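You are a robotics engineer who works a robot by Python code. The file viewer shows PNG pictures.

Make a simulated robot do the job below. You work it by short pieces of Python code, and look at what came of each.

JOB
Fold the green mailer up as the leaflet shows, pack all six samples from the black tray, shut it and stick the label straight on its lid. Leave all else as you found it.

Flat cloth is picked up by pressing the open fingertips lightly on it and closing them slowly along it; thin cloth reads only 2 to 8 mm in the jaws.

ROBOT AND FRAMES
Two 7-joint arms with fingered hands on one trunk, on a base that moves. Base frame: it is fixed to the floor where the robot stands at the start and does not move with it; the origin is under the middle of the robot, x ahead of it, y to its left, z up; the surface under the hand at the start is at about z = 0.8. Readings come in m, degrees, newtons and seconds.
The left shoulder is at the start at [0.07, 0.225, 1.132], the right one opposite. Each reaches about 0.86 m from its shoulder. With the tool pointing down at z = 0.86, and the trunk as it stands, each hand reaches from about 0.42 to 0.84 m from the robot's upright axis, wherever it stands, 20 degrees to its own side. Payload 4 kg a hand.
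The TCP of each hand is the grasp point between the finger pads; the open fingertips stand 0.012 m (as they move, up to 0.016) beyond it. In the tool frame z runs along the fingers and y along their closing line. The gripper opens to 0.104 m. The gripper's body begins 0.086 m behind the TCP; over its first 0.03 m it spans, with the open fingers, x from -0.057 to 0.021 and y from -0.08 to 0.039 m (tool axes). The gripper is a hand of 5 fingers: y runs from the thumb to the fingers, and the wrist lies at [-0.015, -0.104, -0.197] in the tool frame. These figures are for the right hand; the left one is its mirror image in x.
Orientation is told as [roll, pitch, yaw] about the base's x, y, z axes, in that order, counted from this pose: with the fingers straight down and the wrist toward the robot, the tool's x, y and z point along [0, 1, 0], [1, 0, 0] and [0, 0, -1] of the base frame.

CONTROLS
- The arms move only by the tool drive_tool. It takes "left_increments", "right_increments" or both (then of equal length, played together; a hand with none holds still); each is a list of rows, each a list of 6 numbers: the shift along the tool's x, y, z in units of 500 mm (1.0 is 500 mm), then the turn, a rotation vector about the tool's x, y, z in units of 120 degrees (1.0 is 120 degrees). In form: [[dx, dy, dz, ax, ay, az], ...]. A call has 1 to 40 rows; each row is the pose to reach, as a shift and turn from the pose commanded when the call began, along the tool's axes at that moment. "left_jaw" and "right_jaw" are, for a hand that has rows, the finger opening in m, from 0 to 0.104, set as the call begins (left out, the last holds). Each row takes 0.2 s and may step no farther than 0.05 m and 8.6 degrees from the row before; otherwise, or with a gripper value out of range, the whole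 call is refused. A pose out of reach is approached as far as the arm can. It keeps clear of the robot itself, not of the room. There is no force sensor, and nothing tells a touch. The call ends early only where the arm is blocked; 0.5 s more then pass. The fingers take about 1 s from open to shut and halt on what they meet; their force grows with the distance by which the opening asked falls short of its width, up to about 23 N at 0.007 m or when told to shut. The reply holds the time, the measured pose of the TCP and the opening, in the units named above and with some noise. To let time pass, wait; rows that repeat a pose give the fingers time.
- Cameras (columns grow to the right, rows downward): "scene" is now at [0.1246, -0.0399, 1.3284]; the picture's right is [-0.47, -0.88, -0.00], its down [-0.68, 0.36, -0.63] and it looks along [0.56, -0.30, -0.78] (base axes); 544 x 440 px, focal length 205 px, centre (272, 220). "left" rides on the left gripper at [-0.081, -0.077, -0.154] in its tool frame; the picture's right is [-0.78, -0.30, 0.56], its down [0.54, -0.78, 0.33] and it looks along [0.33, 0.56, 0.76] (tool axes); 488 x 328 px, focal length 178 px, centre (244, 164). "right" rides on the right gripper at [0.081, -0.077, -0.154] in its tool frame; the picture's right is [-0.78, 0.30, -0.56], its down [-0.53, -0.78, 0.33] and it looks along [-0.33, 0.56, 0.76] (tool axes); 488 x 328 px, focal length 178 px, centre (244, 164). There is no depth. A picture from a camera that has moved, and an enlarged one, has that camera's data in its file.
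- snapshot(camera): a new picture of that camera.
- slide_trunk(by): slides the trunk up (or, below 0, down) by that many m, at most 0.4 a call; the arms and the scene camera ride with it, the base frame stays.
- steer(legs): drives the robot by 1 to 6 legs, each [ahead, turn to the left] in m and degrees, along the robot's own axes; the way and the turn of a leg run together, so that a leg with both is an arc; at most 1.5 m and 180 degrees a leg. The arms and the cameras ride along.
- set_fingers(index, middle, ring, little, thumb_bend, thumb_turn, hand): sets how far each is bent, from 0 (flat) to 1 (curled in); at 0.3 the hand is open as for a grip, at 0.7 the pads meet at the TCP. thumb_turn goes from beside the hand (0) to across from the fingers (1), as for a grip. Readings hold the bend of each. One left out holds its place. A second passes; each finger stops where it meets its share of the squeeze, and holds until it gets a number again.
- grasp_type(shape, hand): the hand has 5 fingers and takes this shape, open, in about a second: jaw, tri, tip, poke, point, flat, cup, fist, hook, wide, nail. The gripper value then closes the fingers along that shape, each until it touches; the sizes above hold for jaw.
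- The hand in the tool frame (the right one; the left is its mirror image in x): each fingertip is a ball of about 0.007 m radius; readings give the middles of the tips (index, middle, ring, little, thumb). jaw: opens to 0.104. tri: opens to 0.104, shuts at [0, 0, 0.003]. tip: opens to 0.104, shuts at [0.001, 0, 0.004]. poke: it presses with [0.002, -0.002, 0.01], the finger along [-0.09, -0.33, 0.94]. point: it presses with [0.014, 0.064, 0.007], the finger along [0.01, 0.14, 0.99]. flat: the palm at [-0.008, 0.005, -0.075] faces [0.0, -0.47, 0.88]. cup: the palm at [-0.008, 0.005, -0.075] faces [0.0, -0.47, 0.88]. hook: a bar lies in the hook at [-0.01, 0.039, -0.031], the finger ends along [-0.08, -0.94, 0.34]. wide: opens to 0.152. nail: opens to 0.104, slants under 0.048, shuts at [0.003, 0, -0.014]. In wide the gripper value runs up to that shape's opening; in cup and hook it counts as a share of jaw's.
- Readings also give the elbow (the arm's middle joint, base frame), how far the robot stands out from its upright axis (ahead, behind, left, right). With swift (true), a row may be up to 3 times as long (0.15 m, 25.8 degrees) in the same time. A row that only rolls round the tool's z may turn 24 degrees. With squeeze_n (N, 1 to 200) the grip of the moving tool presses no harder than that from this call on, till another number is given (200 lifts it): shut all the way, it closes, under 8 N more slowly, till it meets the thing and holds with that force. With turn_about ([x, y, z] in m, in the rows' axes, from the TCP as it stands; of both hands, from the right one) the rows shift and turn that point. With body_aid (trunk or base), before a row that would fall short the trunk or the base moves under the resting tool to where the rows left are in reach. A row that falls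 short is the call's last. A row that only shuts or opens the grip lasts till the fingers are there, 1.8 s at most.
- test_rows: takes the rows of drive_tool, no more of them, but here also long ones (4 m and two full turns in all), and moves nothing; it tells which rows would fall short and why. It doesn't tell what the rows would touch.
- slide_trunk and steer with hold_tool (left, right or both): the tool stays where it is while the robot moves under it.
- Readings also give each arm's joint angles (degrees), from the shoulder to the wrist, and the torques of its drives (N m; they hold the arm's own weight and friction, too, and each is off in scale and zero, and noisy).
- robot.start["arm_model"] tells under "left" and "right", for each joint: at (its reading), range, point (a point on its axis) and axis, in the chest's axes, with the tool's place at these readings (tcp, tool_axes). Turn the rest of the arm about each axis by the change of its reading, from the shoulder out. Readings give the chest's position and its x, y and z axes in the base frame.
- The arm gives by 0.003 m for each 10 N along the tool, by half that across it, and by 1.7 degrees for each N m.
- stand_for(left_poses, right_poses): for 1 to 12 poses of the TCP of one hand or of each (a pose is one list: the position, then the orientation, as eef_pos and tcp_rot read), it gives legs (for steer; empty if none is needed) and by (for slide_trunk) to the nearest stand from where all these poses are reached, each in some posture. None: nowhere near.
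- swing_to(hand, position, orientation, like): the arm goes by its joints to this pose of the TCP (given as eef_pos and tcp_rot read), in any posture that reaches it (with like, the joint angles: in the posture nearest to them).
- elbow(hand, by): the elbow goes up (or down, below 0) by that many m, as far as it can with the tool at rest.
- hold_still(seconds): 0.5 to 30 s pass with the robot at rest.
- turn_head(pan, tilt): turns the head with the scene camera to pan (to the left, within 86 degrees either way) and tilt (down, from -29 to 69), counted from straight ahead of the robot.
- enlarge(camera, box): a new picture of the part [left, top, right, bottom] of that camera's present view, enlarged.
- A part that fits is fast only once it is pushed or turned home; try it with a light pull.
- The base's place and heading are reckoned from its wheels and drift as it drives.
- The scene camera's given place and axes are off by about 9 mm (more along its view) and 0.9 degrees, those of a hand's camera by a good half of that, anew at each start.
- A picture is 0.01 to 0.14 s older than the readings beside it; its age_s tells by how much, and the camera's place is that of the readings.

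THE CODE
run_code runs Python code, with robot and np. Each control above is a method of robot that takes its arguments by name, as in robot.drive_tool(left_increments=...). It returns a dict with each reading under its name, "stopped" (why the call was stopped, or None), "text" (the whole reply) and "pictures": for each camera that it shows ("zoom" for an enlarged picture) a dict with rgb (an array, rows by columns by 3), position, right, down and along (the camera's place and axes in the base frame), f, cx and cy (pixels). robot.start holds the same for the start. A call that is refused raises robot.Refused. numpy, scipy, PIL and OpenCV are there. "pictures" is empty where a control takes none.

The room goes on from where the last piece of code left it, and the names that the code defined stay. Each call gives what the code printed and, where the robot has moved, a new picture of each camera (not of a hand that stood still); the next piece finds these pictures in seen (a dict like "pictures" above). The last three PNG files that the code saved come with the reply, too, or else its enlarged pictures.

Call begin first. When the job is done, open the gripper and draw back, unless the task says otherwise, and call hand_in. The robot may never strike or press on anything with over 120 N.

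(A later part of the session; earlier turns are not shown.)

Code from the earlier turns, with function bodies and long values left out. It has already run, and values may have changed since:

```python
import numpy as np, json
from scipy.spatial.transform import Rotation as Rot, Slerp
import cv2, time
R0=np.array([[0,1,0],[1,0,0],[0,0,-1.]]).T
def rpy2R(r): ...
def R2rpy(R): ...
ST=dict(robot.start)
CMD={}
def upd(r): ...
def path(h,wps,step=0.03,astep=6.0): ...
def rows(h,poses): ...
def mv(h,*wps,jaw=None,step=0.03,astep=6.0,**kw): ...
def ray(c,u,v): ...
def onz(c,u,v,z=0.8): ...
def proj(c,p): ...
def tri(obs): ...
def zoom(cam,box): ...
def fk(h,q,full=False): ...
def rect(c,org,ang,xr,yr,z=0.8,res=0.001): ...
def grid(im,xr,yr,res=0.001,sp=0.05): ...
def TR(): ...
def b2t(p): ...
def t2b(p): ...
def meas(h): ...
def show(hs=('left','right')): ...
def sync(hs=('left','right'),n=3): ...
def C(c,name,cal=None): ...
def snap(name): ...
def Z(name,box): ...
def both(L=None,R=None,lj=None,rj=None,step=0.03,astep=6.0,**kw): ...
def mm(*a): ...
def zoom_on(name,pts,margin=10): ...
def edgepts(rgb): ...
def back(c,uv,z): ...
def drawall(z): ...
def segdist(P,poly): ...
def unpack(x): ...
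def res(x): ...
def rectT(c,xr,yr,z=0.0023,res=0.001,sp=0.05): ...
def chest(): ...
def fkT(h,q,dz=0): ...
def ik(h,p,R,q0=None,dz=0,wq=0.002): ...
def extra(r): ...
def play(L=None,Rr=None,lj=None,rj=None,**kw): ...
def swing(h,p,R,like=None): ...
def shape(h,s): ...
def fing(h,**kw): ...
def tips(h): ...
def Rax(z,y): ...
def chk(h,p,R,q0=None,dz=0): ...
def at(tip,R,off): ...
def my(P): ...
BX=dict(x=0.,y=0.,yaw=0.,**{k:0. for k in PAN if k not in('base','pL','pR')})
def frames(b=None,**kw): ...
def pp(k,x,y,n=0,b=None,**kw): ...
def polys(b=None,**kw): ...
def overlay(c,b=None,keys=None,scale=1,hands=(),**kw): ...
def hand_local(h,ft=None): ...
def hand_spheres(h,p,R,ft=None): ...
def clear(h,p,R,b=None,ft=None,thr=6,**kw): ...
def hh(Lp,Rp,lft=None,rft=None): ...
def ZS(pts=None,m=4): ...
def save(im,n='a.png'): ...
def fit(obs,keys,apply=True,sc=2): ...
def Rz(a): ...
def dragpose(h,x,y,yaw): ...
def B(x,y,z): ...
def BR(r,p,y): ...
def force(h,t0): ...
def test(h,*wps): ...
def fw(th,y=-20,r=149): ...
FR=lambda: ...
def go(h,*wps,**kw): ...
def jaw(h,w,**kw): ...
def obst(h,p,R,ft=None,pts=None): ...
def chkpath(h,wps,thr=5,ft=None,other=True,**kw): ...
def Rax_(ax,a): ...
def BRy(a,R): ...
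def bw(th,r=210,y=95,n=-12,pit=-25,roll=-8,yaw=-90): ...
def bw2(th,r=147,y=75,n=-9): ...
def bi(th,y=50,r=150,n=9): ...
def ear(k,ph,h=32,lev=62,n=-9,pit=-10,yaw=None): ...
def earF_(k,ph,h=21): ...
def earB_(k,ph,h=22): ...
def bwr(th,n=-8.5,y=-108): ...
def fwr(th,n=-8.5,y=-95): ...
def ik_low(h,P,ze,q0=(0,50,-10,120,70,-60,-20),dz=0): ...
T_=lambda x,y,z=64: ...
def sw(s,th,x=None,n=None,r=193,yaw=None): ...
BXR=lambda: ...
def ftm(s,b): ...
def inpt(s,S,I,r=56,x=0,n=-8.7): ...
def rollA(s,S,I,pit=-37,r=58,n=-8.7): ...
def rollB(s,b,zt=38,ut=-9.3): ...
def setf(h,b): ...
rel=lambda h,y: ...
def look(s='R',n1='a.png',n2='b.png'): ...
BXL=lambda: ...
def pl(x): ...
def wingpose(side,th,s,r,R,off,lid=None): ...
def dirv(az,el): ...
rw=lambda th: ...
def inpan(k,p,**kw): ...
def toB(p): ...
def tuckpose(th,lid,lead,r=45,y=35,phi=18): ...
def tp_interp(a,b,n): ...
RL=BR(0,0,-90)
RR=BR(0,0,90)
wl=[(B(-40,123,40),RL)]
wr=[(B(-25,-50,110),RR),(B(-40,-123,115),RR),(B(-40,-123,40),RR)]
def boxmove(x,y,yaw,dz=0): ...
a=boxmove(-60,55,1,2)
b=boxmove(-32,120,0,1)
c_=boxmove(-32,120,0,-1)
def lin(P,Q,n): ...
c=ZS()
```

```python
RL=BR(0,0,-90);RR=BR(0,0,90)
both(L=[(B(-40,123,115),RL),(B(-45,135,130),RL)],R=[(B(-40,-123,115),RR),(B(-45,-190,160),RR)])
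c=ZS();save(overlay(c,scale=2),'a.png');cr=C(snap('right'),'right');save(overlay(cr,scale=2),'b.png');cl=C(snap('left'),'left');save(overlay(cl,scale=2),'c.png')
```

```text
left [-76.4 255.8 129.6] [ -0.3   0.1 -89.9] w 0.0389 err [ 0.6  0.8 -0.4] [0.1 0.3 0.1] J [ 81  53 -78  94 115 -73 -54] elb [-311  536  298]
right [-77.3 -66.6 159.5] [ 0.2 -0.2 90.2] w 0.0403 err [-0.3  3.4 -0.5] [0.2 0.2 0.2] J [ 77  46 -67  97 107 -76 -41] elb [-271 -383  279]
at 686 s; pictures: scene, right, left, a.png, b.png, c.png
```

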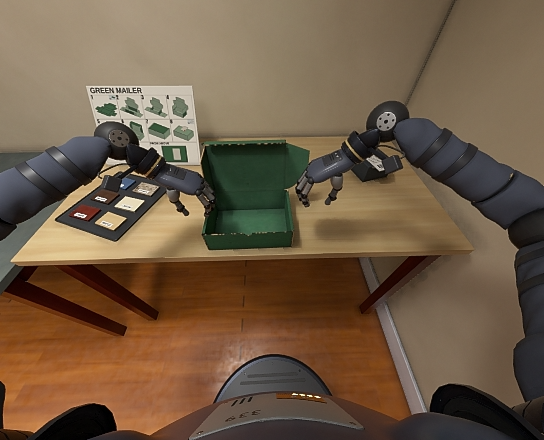

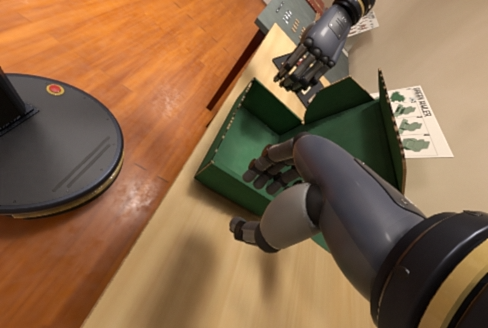

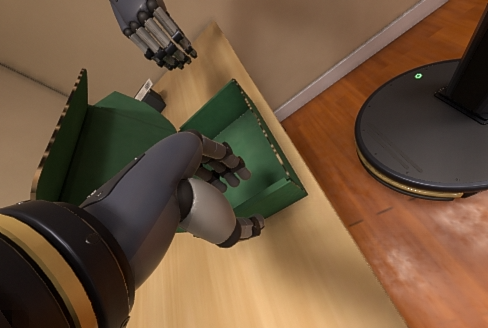

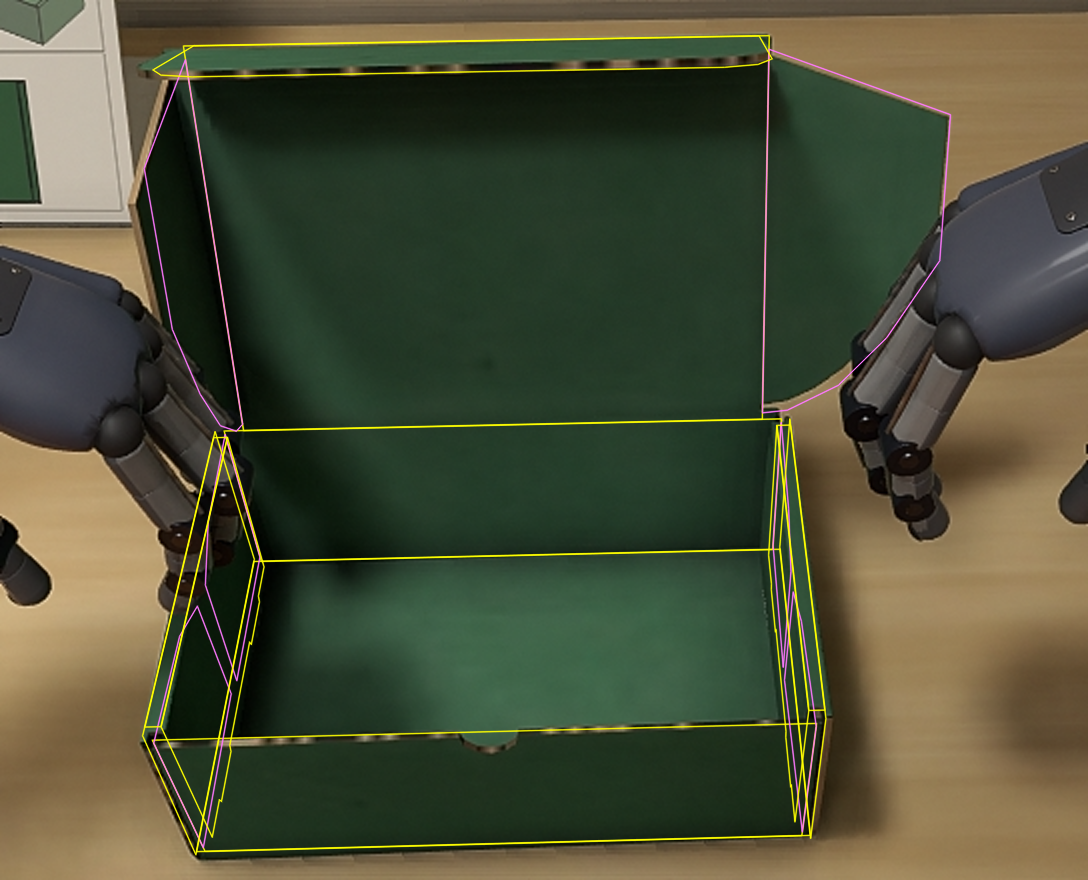

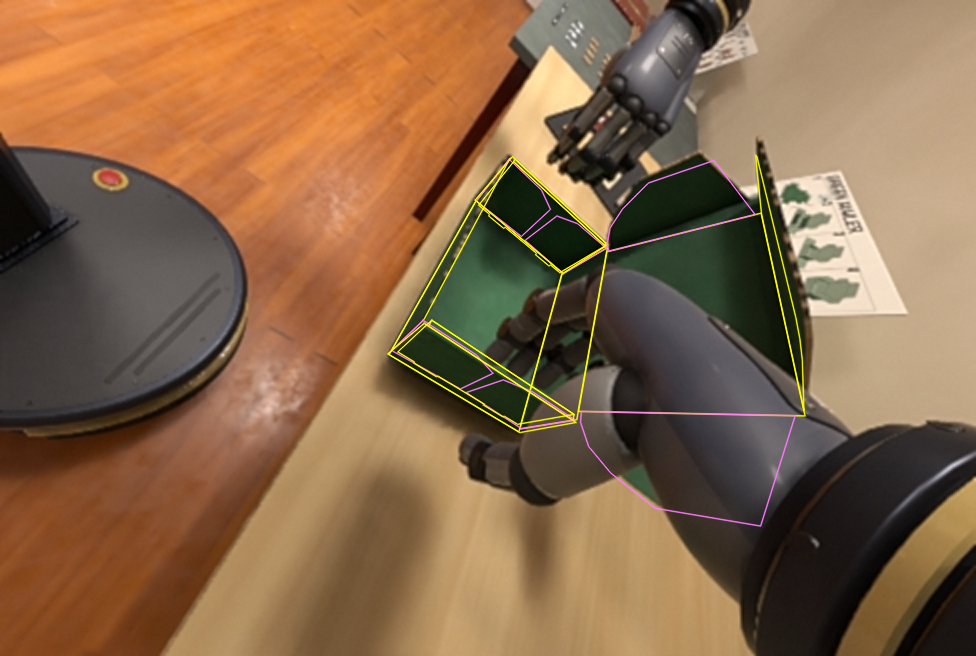

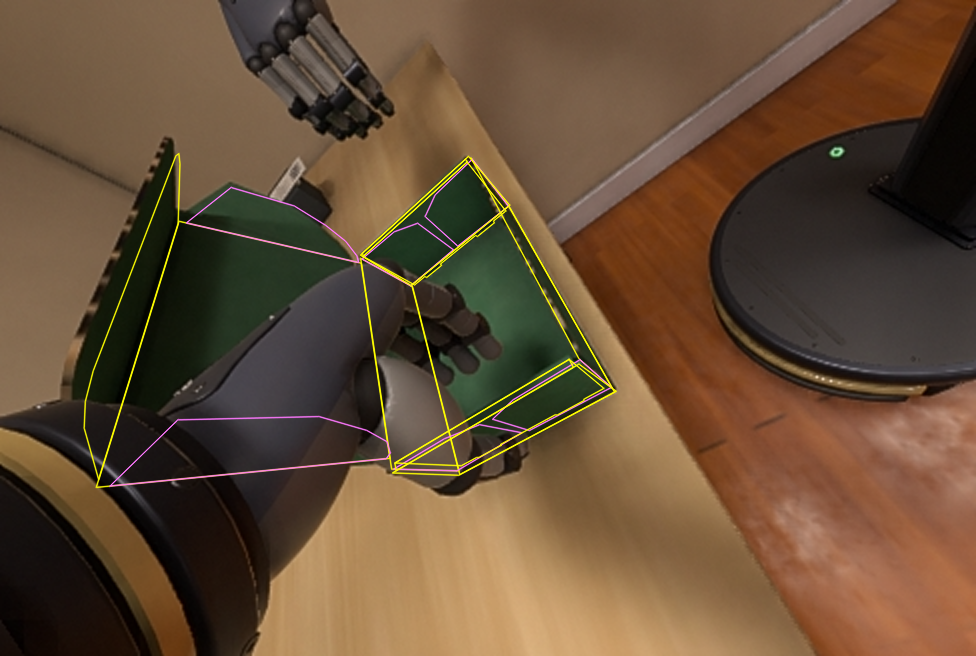

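```python
BX.update(x=-33,y=120,yaw=0.5,lid=-17,T=85)
jaw('left',0.07)
RH=BR(0,0,-40)
wl=[(B(-45,90,135),BR(0,0,-80)),(B(-15,10,125),RH),(B(0,-5,100),RH),(B(0,-5,22),RH)]
chkpath('left',wl,thr=10)
go('left',*wl);sync(('left',),2);tl0=np.array(ST['left_joint torques'])
go('left',(B(0,-5,3),RH),step=0.006);print('force',force('left',tl0).round(1))
go('right',(B(-40,-235,175),RR))
shape('right','point');fing('right',index=0.03,middle=0.98,ring=0.98,little=0.98,thumb_bend=.99,thumb_turn=.86)
print(np.array(ST['right_fingertips']).round(3));sync(('right',),2)
RI=np.array(ST['right_fingertips'][0])
RWR=BR(0,0,45)@R0.T@rpy2R([45,0,0])
wps=[at(B(40,-220,165),RWR,RI),at(pp('wR',232,-212,-18),RWR,RI),at(pp('wR',232,-168,-16),RWR,RI)]
chkpath('right',wps)
q=None
for th,l in ((0,-17),(35,4),(85,1),(124,-6)):
    P=wingpose('R',th,70,52,RWR,RI,lid=l);q=chk('right',*P,q0=q);print(clear('right',*P,thr=10,wR=th,lid=l),hh(meas('left'),P),clear('left',*meas('left'),thr=10,wR=th,lid=l+8))
```

```text
left w 0.0693 [0.43, 0.43, 0.43, 0.45, 0.44, 0.99]
path {'lit-B': 9, 'lit-lid': 10, 'idx-base': 9, 'mid-base': 8, 'thumb-base': 9} other hand (97, 'palm', 'ring') printer (999,) test None
left [-34.  113.6  21.6] [ -0.    0.4 -40.1] w 0.0699 err [-1.1 -1.4 -0.4] [ 0.3  0.3 -0.6] J [ 79  35 -94 100  59 -50  34] elb [-248  463  270]
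left [-31.5 113.5  14. ] [ -0.1  -0.4 -39.4] w 0.0694 err [ 1.5 -1.5 11. ] [-0.3 -0.2  0.1] J [ 78  35 -94 100  58 -48  35] elb [-249  459  264]
force [-1.4  1.9 17.4]
right [ -75.1 -111.7  174.5] [ 0.  -0.1 90.2] w 0.0403 err [-4.1  3.6 -0.5] [0.1 0.  0.2] J [ 77  50 -65  95 110 -80 -46] elb [-291 -404  289]
[[ 0.011  0.088 -0.015]
 [-0.01  -0.009 -0.054]
 [-0.025 -0.011 -0.06 ]
 [-0.036 -0.012 -0.064]
 [ 0.016  0.035 -0.032]]
path {'idx-wR': 0} other hand (112, 'cam', 'idx') printer (137, 'palm') test None
right [ 70  38 -64  56 124 -77 -20] err 0.0 elb [-257. -351.  247.] wr [  47. -286.  252.]
{'idx-wR': -7} (156, 'idx', 'idx') {'idx-base': 1, 'mid-base': 2, 'ring-base': 4, 'thumb-base': 1, 'lit-B': 7, 'idx-table': 3, 'mid-table': 4, 'ring-table': 7, 'thumb-table': 3}
right [ 66  48 -64  77 124 -71 -12] err 0.0 elb [-298. -397.  243.] wr [  -9. -282.  257.]
{'idx-wR': 0} (138, 'palm', 'idx') {'idx-base': 1, 'mid-base': 2, 'ring-base': 4, 'thumb-base': 1, 'lit-B': 7, 'idx-table': 3, 'mid-table': 4, 'ring-table': 7, 'thumb-table': 3}
right [ 65  49 -65  86 122 -65  -6] err 0.0 elb [-304. -401.  241.] wr [ -34. -248.  259.]
{'idx-wR': 0} (104, 'palm', 'idx') {'idx-base': 1, 'mid-base': 2, 'ring-base': 4, 'thumb-base': 1, 'lit-B': 7, 'idx-table': 3, 'mid-table': 4, 'ring-table': 7, 'thumb-table': 3}
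right [ 67  44 -66  84 120 -63  -3] err 0.0 elb [-283. -380.  241.] wr [ -22. -213.  264.]
{'idx-wR': 0} (84, 'palm', 'idx') {'idx-base': 1, 'mid-base': 2, 'ring-base': 4, 'thumb-base': 1, 'lit-B': 7, 'idx-table': 3, 'mid-table': 4, 'ring-table': 7, 'thumb-table': 3}
at 697 s; pictures: scene, right, left
```

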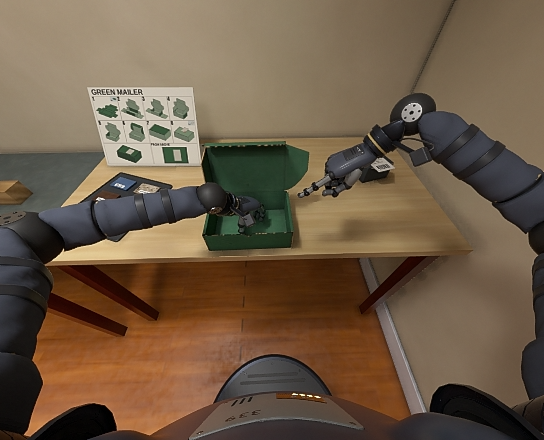

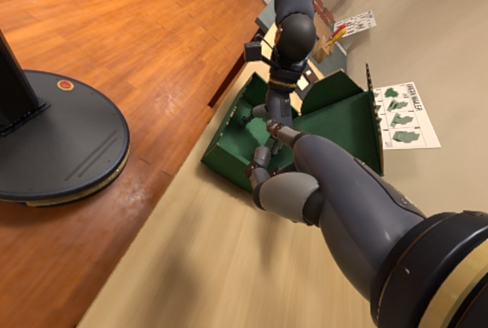

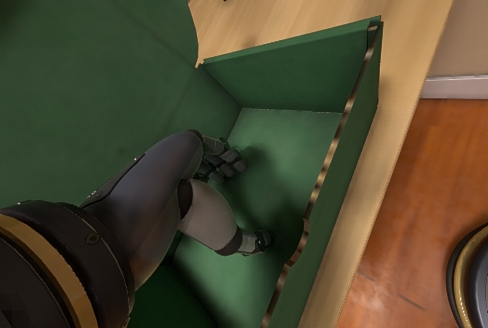

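```python
wps=[at(B(40,-220,165),RWR,RI),at(pp('wR',232,-215,-24),RWR,RI)]
go('right',*wps);sync(('right',),2)
go('right',at(pp('wR',232,-168,-20),RWR,RI),step=0.012)
WL=np.array([(0,-17),(8,-10),(16,-4),(25,1),(35,4),(50,6),(65,5),(85,1),(100,-2),(110,-4),(128,-7)],float)
def wr_path(a,b,n,s=70,r=53): return [wingpose('R',th,s,r,RWR,RI,lid=np.interp(th,WL[:,0],WL[:,1])) for th in np.linspace(a,b,n+1)]
go('right',*wr_path(0,40,8),step=0.008)
c=ZS();save(overlay(c,scale=2,wR=40,lid=4.5),'a.png');cr=C(snap('right'),'right');save(overlay(cr,scale=2,wR=40,lid=4.5),'b.png')
```

```text
right [  33.  -157.3  116.4] [45.   0.1 45.5] w 0.0449 err [ 5.  -1.9 -1.3] [-0.1  0.1  0. ] J [ 73  34 -64  40 124 -86 -29] elb [-247 -335  256]
right [  24.3 -107.9  120.1] [45.   0.  45.5] w 0.0449 err [0.5 0.5 1.1] [ 0. -0.  0.] J [ 73  36 -68  52 126 -78 -22] elb [-245 -344  254]
right [ -46.9 -101.9  128.6] [44.9  0.2 44.9] w 0.0419 err [ 1.7 -0.8  0.6] [-0.2  0.1 -0.6] J [ 68  49 -67  79 126 -68 -12] elb [-299 -402  248]
at 707 s; pictures: scene, right, a.png, b.png
```

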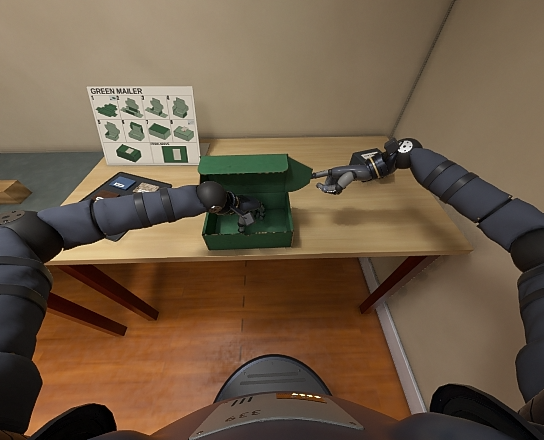

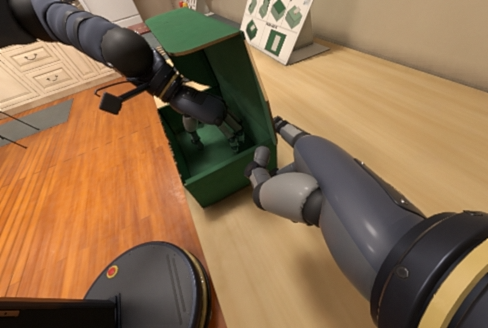

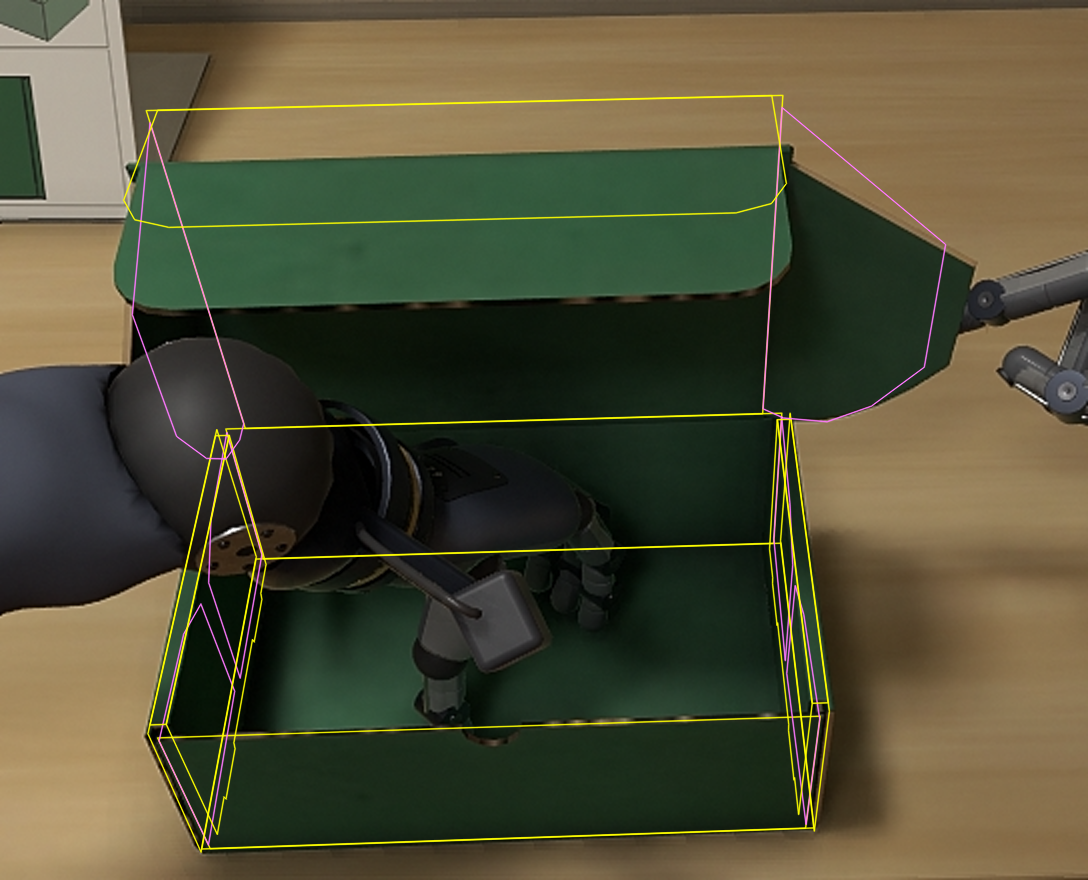

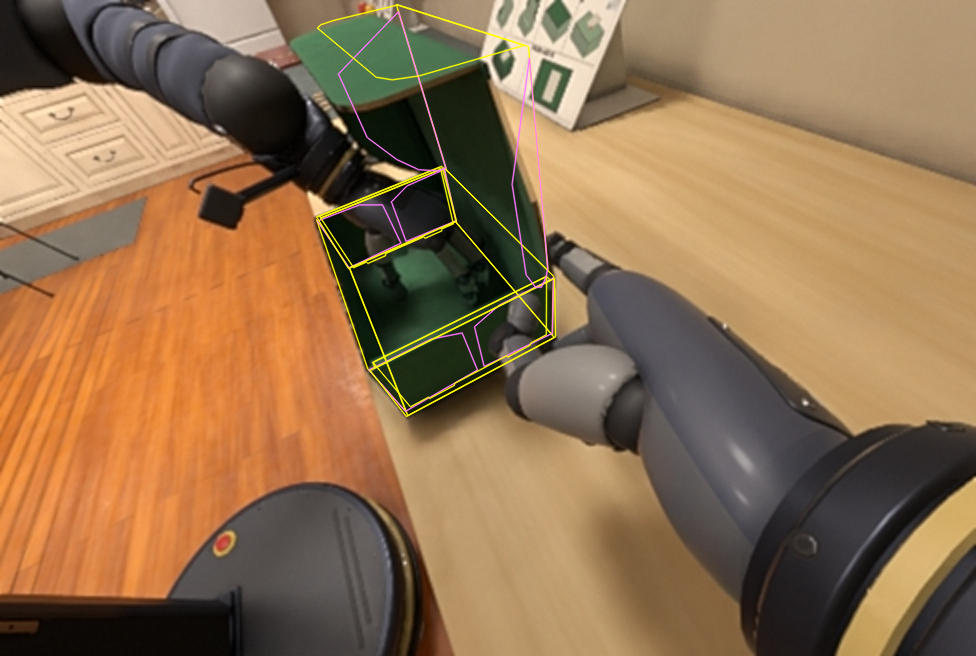

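```python
BX.update(lid=15,wR=22)
fit([(c,'lid',321,116,126,165),(c,'lid',321,-116,793,146),(cr,'lid',321,-116,484,58)],['lid'])
fit([(c,'wR',290,-187.5,976,265),(c,'wR',231,-187.5,950,364)],['wR'])
fit([(c,'T',397,92,165,312),(c,'T',397,-92,750,295)],['T'])
print(inpan('wR',tips('right')[0]), clear('left',*meas('left'),thr=12))
for l in (18,22,26): print(l,clear('left',*meas('left'),thr=4,lid=l))
```

```text
{'lid': 13.8} res [3.0, -4.0, 1.0, -1.0, 2.0, 14.0]
{'wR': 22.9} res [-1.0, -2.0, -2.0, 1.0]
{'T': 82.9} res [1.0, -1.0, -10.0, 0.0]
[ 234.5 -163.9   -0.5] {'idx-base': 2, 'mid-base': 2, 'ring-base': 5, 'thumb-base': 2, 'lit-B': 7, 'wrist-T': 4, 'idx-table': 5, 'mid-table': 5, 'ring-table': 8, 'thumb-table': 5}
18 {'idx-base': 2, 'mid-base': 2, 'thumb-base': 2, 'wrist-T': -9}
22 {'idx-base': 2, 'mid-base': 2, 'thumb-base': 2, 'wrist-T': -20}
26 {'idx-base': 2, 'mid-base': 2, 'thumb-base': 2, 'wrist-T': -29}
at 707 s; pictures: none, as the robot has not moved
```

```python
WL=np.array([(25,15),(35,15),(50,14),(65,10),(85,4),(100,0),(110,-2),(128,-5)],float)
go('right',*wr_path(32,85,10,s=72,r=50),step=0.008)
c=ZS();save(overlay(c,scale=2,wR=85,lid=4),'a.png');cr=C(snap('right'),'right');save(overlay(cr,scale=2,wR=85,lid=4),'b.png')
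```

```text
right [-69.2 -68.8 128.7] [45.   0.2 44.8] w 0.0409 err [ 0.5 -0.7 -0.9] [-0.1  0.1 -0.7] J [ 67  50 -67  87 123 -63  -6] elb [-303 -406  246]
at 711 s; pictures: scene, right, a.png, b.png
```

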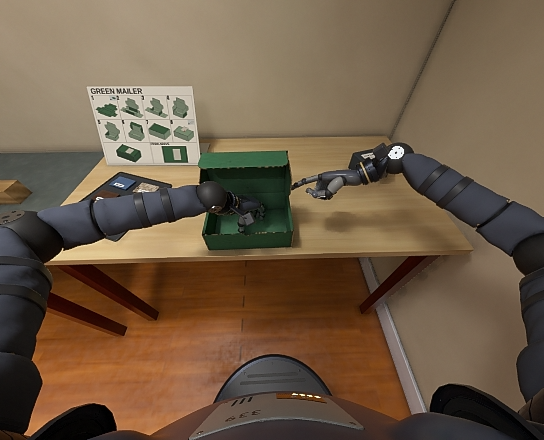

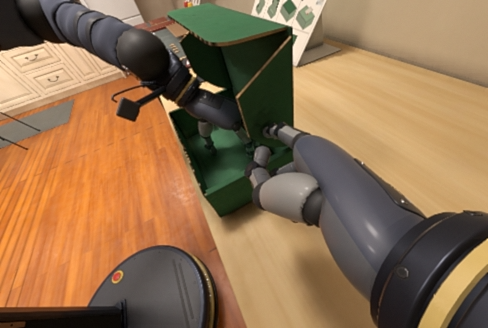

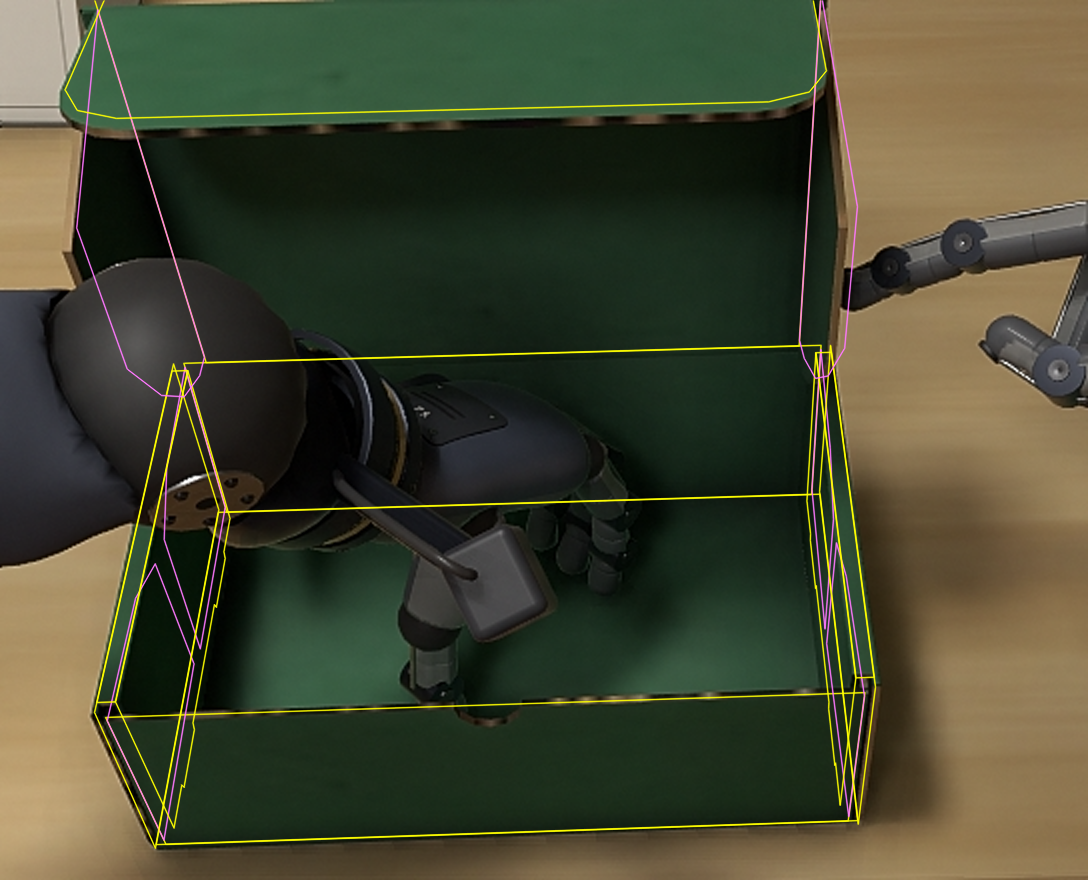

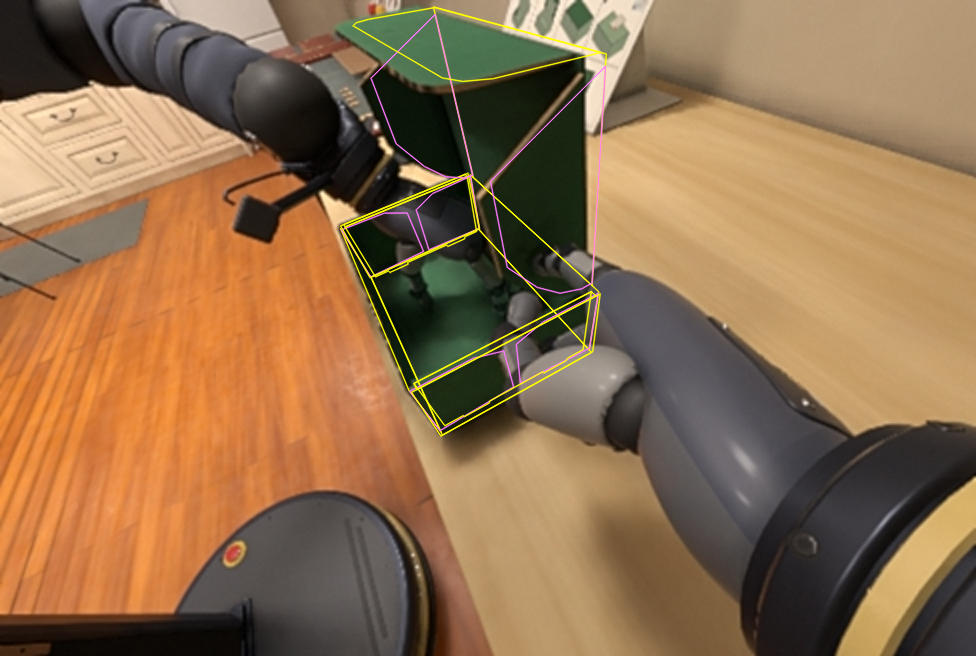

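```python
BX.update(lid=5,wR=88)
WL=np.array([(85,5),(100,1),(110,-2),(128,-6)],float)
go('right',*wr_path(88,122,7,s=78,r=45),step=0.008)
c1=ZS([B(-90,130,0),B(-90,-130,0),B(120,130,260),B(120,-130,260)]);save(overlay(c1,scale=2,wR=128,lid=-5),'b.png')
go('right',*[wingpose('R',th,78,45,RWR,RI,lid=-4) for th in (110,100,90,80,68)],step=0.008)
c=ZS([B(-90,130,0),B(-90,-130,0),B(120,130,260),B(120,-130,260)]);save(overlay(c,scale=2,wR=90,lid=-4),'a.png')
```

```text
right [-50.6 -39.2 142.6] [44.9  0.  45.2] w 0.0425 err [ 1.2 -0.7  0.9] [-0.1 -0.1 -0.3] J [ 70  45 -69  83 122 -63  -4] elb [-280 -383  250]
right [-49.9 -79.2 142.2] [45.  -0.1 45.4] w 0.0447 err [-1.7  0.6  1.3] [ 0.1 -0.1 -0.1] J [ 69  48 -67  80 124 -68  -8] elb [-293 -393  251]
at 716 s; pictures: scene, right, b.png, a.png
```

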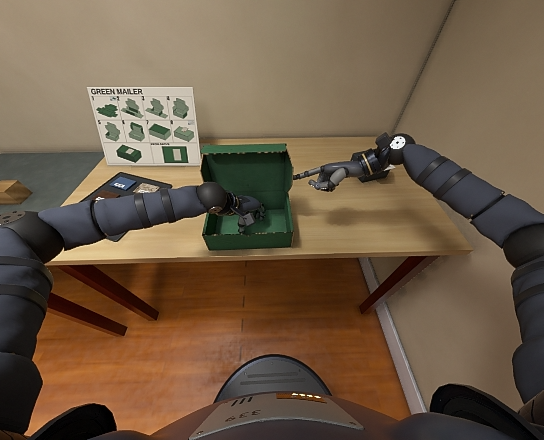

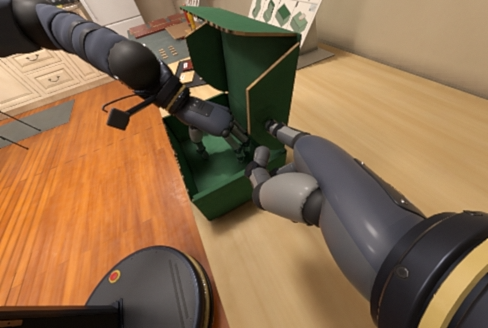

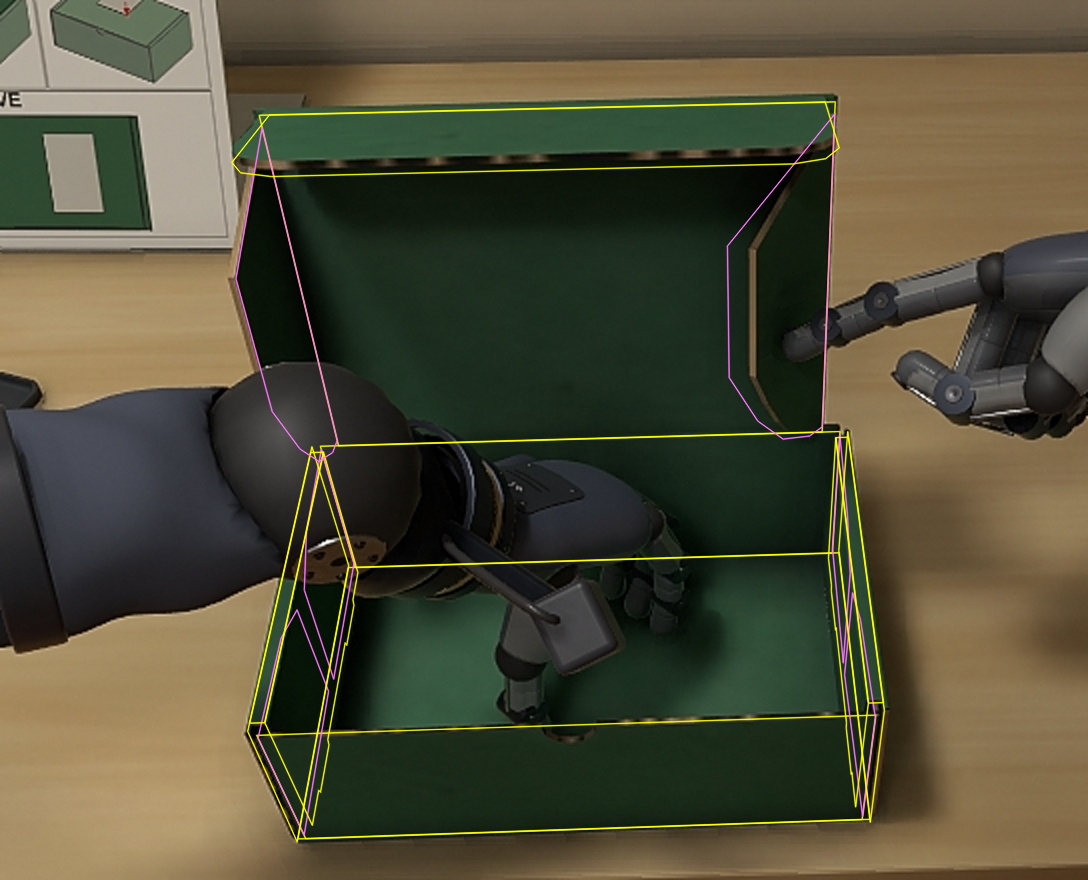

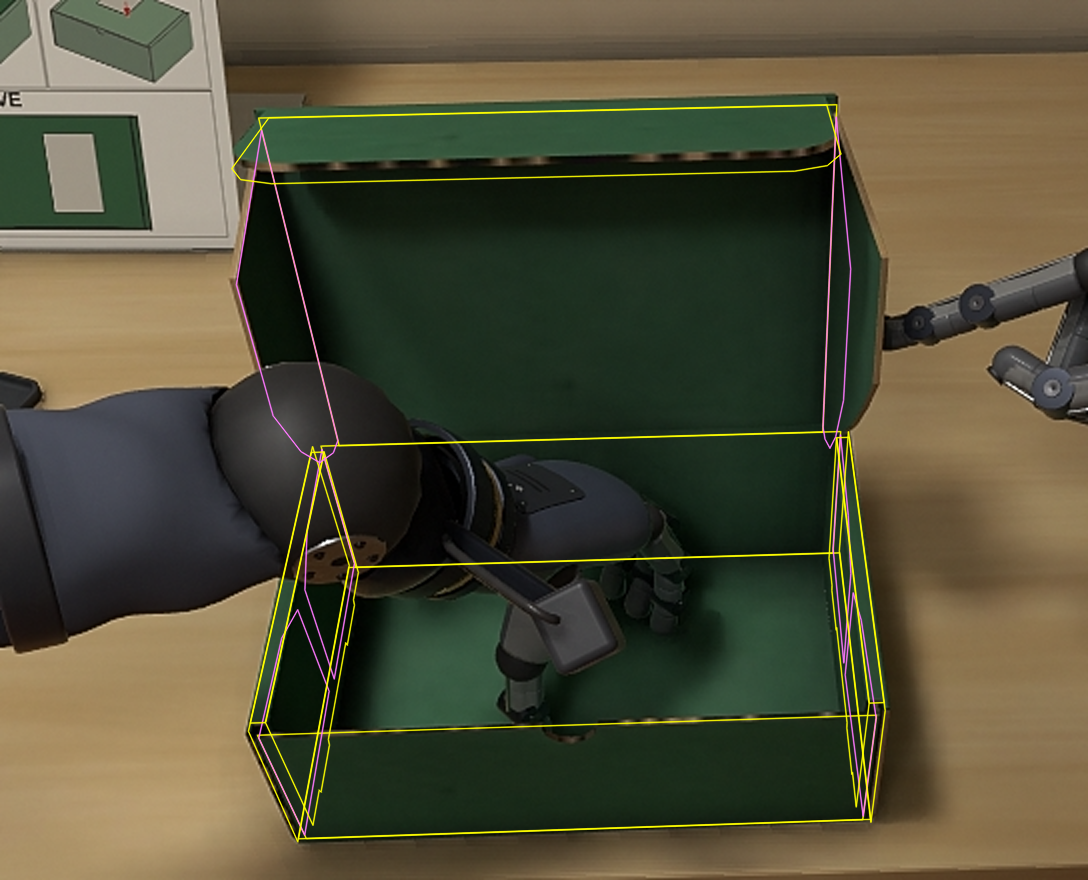

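```python
BOXV=[B(-90,130,0),B(-90,-130,0),B(120,130,260),B(120,-130,260)]
go('right',*[wingpose('R',th,78,45,RWR,RI,lid=l) for th,l in ((80,-6),(95,-6),(110,-6),(122,-6),(128,-8),(134,-10),(134,-10))],step=0.008)
c1=ZS(BOXV);save(overlay(c1,scale=2,wR=131,lid=-10),'b.png')
go('right',*[wingpose('R',th,78,45,RWR,RI,lid=-9) for th in (120,110,100,90,80,68)],step=0.008)
c=ZS(BOXV);save(overlay(c,scale=2,wR=90,lid=-10),'a.png')
```

```text
right [-40.  -29.  143.6] [45.   0.  45.3] w 0.0452 err [-0.3  0.9  0. ] [-0.  -0.  -0.2] J [ 71  42 -69  80 122 -64  -4] elb [-268 -368  252]
right [-41.6 -79.1 143.9] [45.   0.  45.4] w 0.0443 err [-0.6  0.6  0.7] [ 0.   0.  -0.1] J [ 69  46 -66  78 124 -69  -8] elb [-285 -390  251]
at 720 s; pictures: scene, right, b.png, a.png
```

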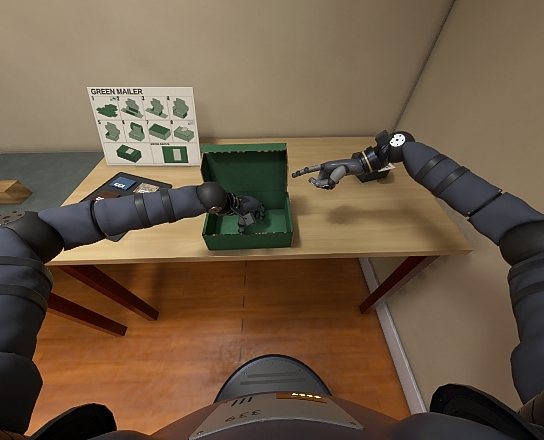

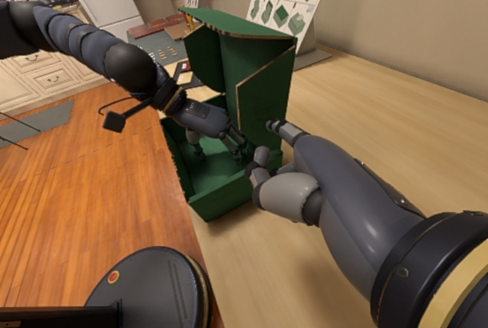

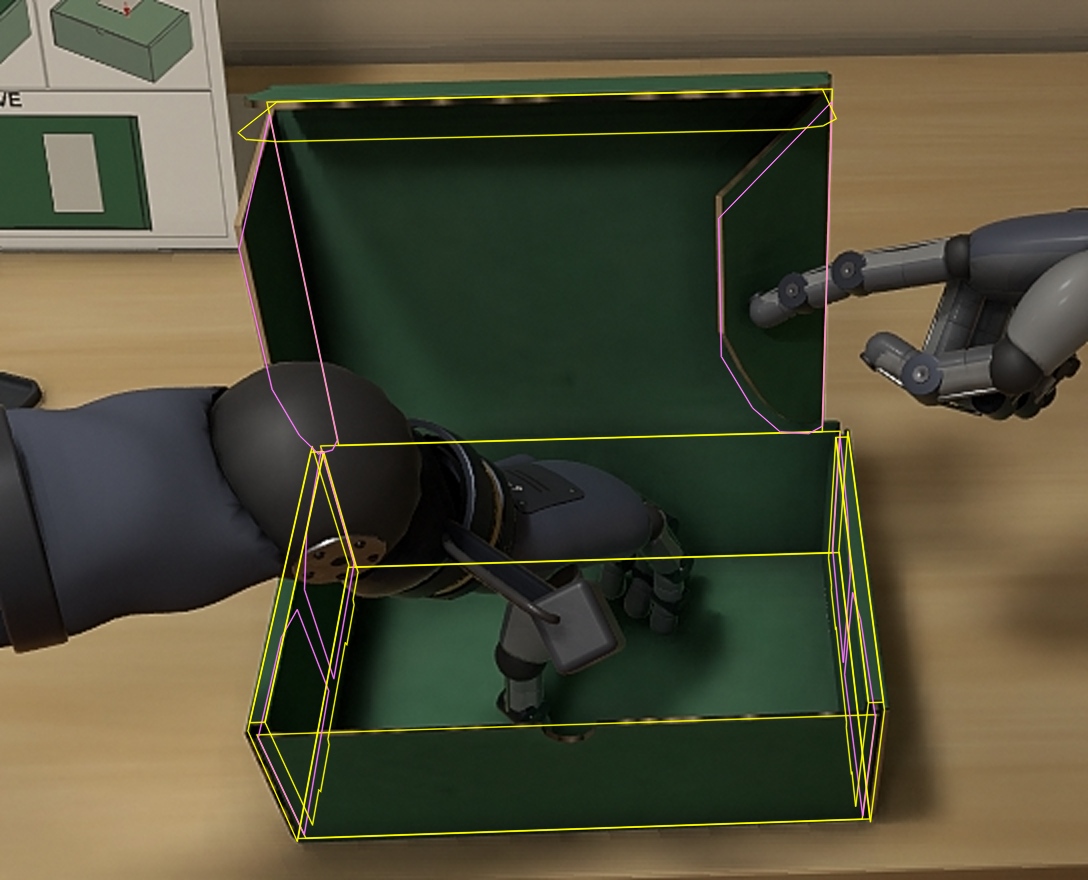

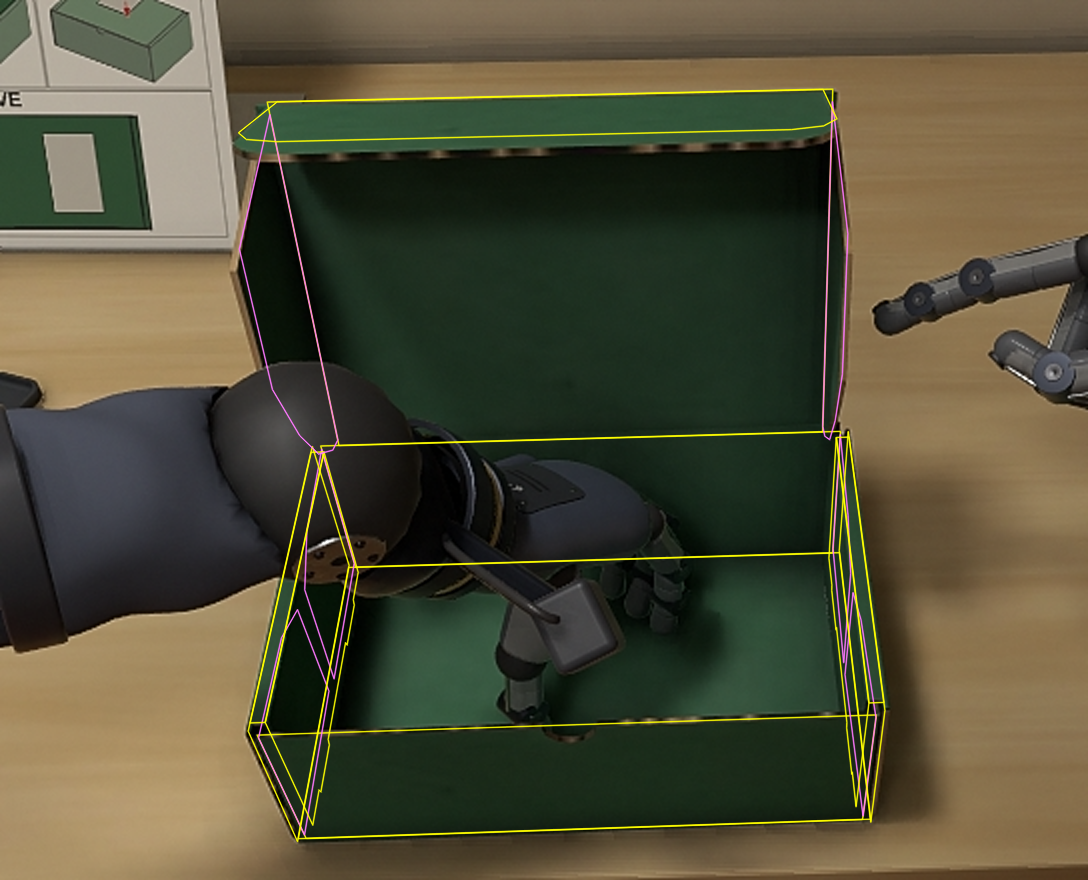

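```python
BX.update(lid=-8,wR=90,T=84)
go('right',at(B(0,-200,190),RWR,RI),(B(-120,-300,200),BR(15,0,45)))
shape('right','jaw');jaw('right',0.05)
go('left',(B(0,-5,25),RH),step=0.01);sync(('left',),2)
wl=[(B(-5,0,105),RH),(B(-60,60,135),RH),(B(-80,250,170),BR(0,0,-20))]
chkpath('left',wl,thr=10);go('left',*wl)
c=ZS([mm(209,443,0),mm(-73,543,0),mm(20,797,0),mm(300,702,0)]);save(cv2.resize(c['rgb'],None,fx=2,fy=2,interpolation=cv2.INTER_CUBIC),'a.png');cT=c
```

```text
right [-149.5 -180.8  201.4] [15.   0.1 45.2] w 0.0443 err [0.9 0.2 1.4] [-0.1  0.1 -0.3] J [ 75  76 -62 116 109 -68  -1] elb [-419 -478  314]
right w 0.0495 [0.51, 0.51, 0.51, 0.5, 0.51, 1.0]
left [-32.5 116.7  25.7] [  0.1  -0.3 -39.4] w 0.0723 err [0.5 1.7 0.7] [-0.1 -0.3  0.1] J [ 78  36 -93 101  58 -49  35] elb [-252  467  270]
path {'lit-B': 10, 'lit-lid': 10} other hand (221, 'cam', 'idx') printer (999,) test None
left [-114.9  369.7  171.5] [ -0.1   0.  -19.1] w 0.0677 err [0.3 0.4 1.5] [-0.1  0.   0.4] J [ 86  81 -80 123  78 -62  26] elb [-455  606  338]
at 730 s; pictures: scene, right, left, a.png
```

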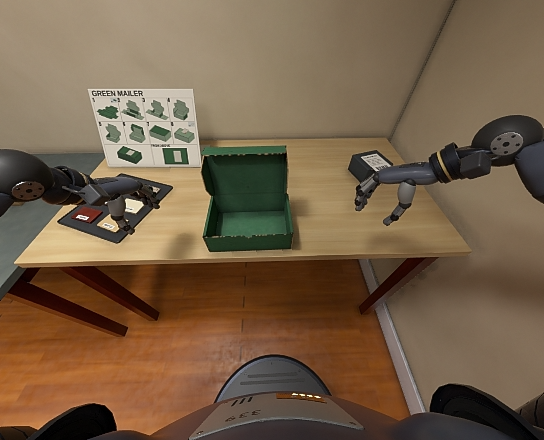

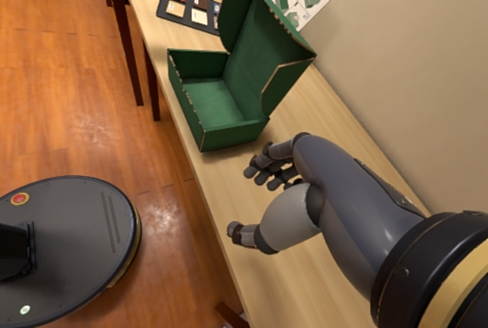

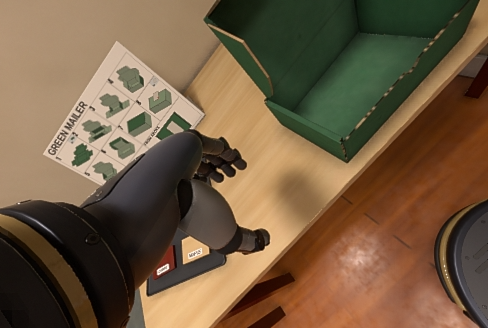

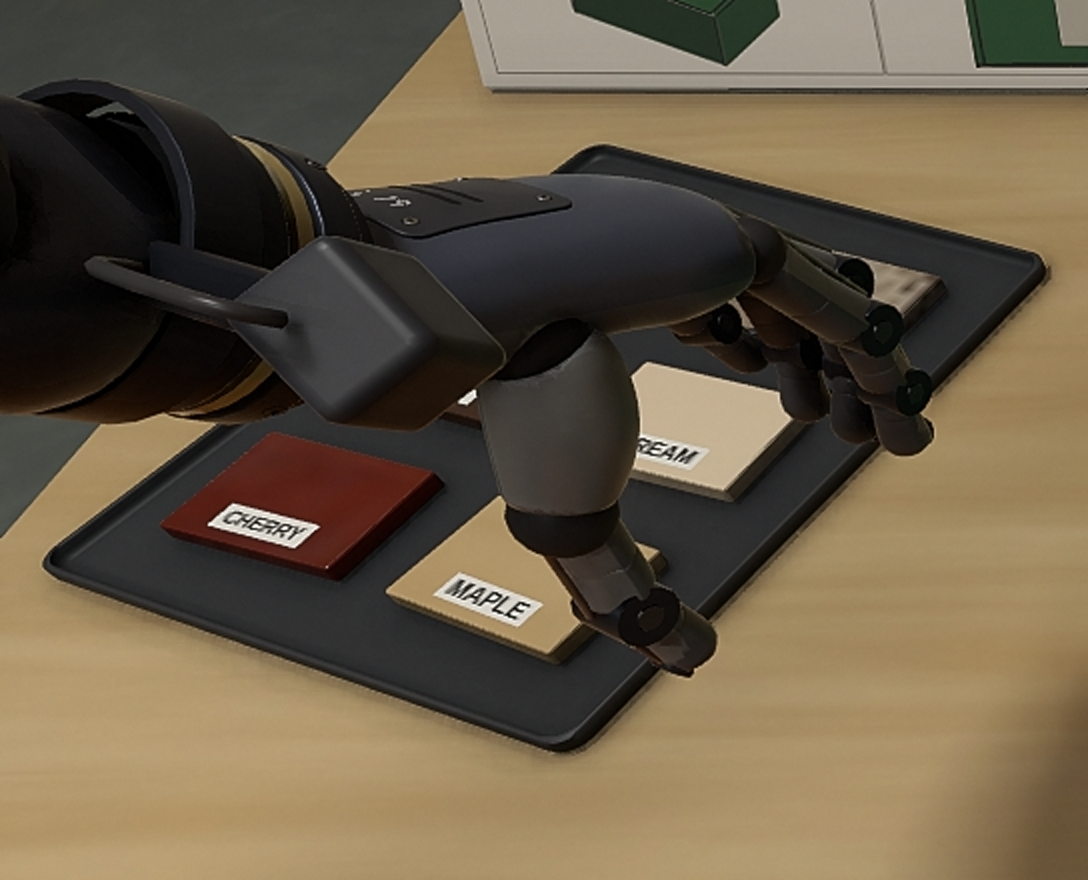

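```python
print({k:v for k,v in ST.items() if 'base' in k or 'chest' in k or 'trunk' in k or 'stand' in k})
for nm,uv in dict(ch=[(162,524),(270,432),(445,478),(338,568)],ma=[(386,592),(555,650),(662,549)],tray=[(43,563),(563,752),(1052,262),(597,143)]).items():
    print(nm,[(onz(cT,u/2,v/2,0.012)*1000).round().tolist() for u,v in uv])
```

```text
{'trunk travel left (down, up)': [-0.623, 0.317], 'stands out': [0.551, 0.27, 0.616, 0.613], 'chest position': [-0.019, 0.0058, 1.1377], 'chest axes': [[0.9489, -0.3156, -0.0004], [0.3156, 0.9489, 0.0002], [0.0004, -0.0003, 1.0]]}
ch [[33.0, 748.0, 12.0], [83.0, 733.0, 12.0], [54.0, 646.0, 12.0], [7.0, 664.0, 12.0]]
ma [[-6.0, 639.0, 12.0], [-37.0, 560.0, 12.0], [13.0, 541.0, 12.0]]
tray [[13.0, 783.0, 12.0], [-83.0, 536.0, 12.0], [182.0, 434.0, 12.0], [279.0, 683.0, 12.0]]
at 730 s; pictures: none, as the robot has not moved
```

```python
print(ST['robot x, y, heading'], (b2t([*ST['robot x, y, heading'][:2],0.8])*1000).round())
r=upd(robot.slide_trunk(by=0.17));extra(r);sync(n=1);show()
r=upd(robot.steer(legs=[[0,63.3],[0.268,0],[0,-63.9]]));extra(r);print(r['stopped'])
sync(n=2);show()
print(ST['robot x, y, heading'], (b2t([*ST['robot x, y, heading'][:2],0.8])*1000).round())
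c=C(snap('scene'),'scene');save(overlay(c,scale=2),'a.png')
```

```text
[-0.0219, 0.006, -18.4] [-592.   57.    0.]
left [-114.2  368.8  341.5] [  0.    0.  -19.1] w 0.0677 err [0. 0. 0.] [ 0.  0. -0.] J [ 88  81 -81 123  78 -62  26] elb [-451  609  504]
right [-147.8 -178.2  369.3] [15.4  0.2 45.2] w 0.0499 err [0. 0. 0.] [-0. -0.  0.] J [ 73  76 -60 116 108 -67  -1] elb [-418 -480  485]
None
left [ 22.2 593.6 341.7] [ -0.1   0.2 -20.9] w 0.0677 err [ 0.  -0.1  0. ] [0. 0. 0.] J [ 88  81 -81 123  78 -62  26] elb [-304  841  504]
right [-26.   46.3 369.4] [15.  -0.1 43.5] w 0.0499 err [ 0.  -0.1 -0. ] [ 0.  0. -0.] J [ 72  76 -60 117 108 -67  -1] elb [-305 -245  486]
[0.1806, 0.1923, -20.4] [-462.  299.    0.]
at 742 s; pictures: scene, right, left, a.png
```

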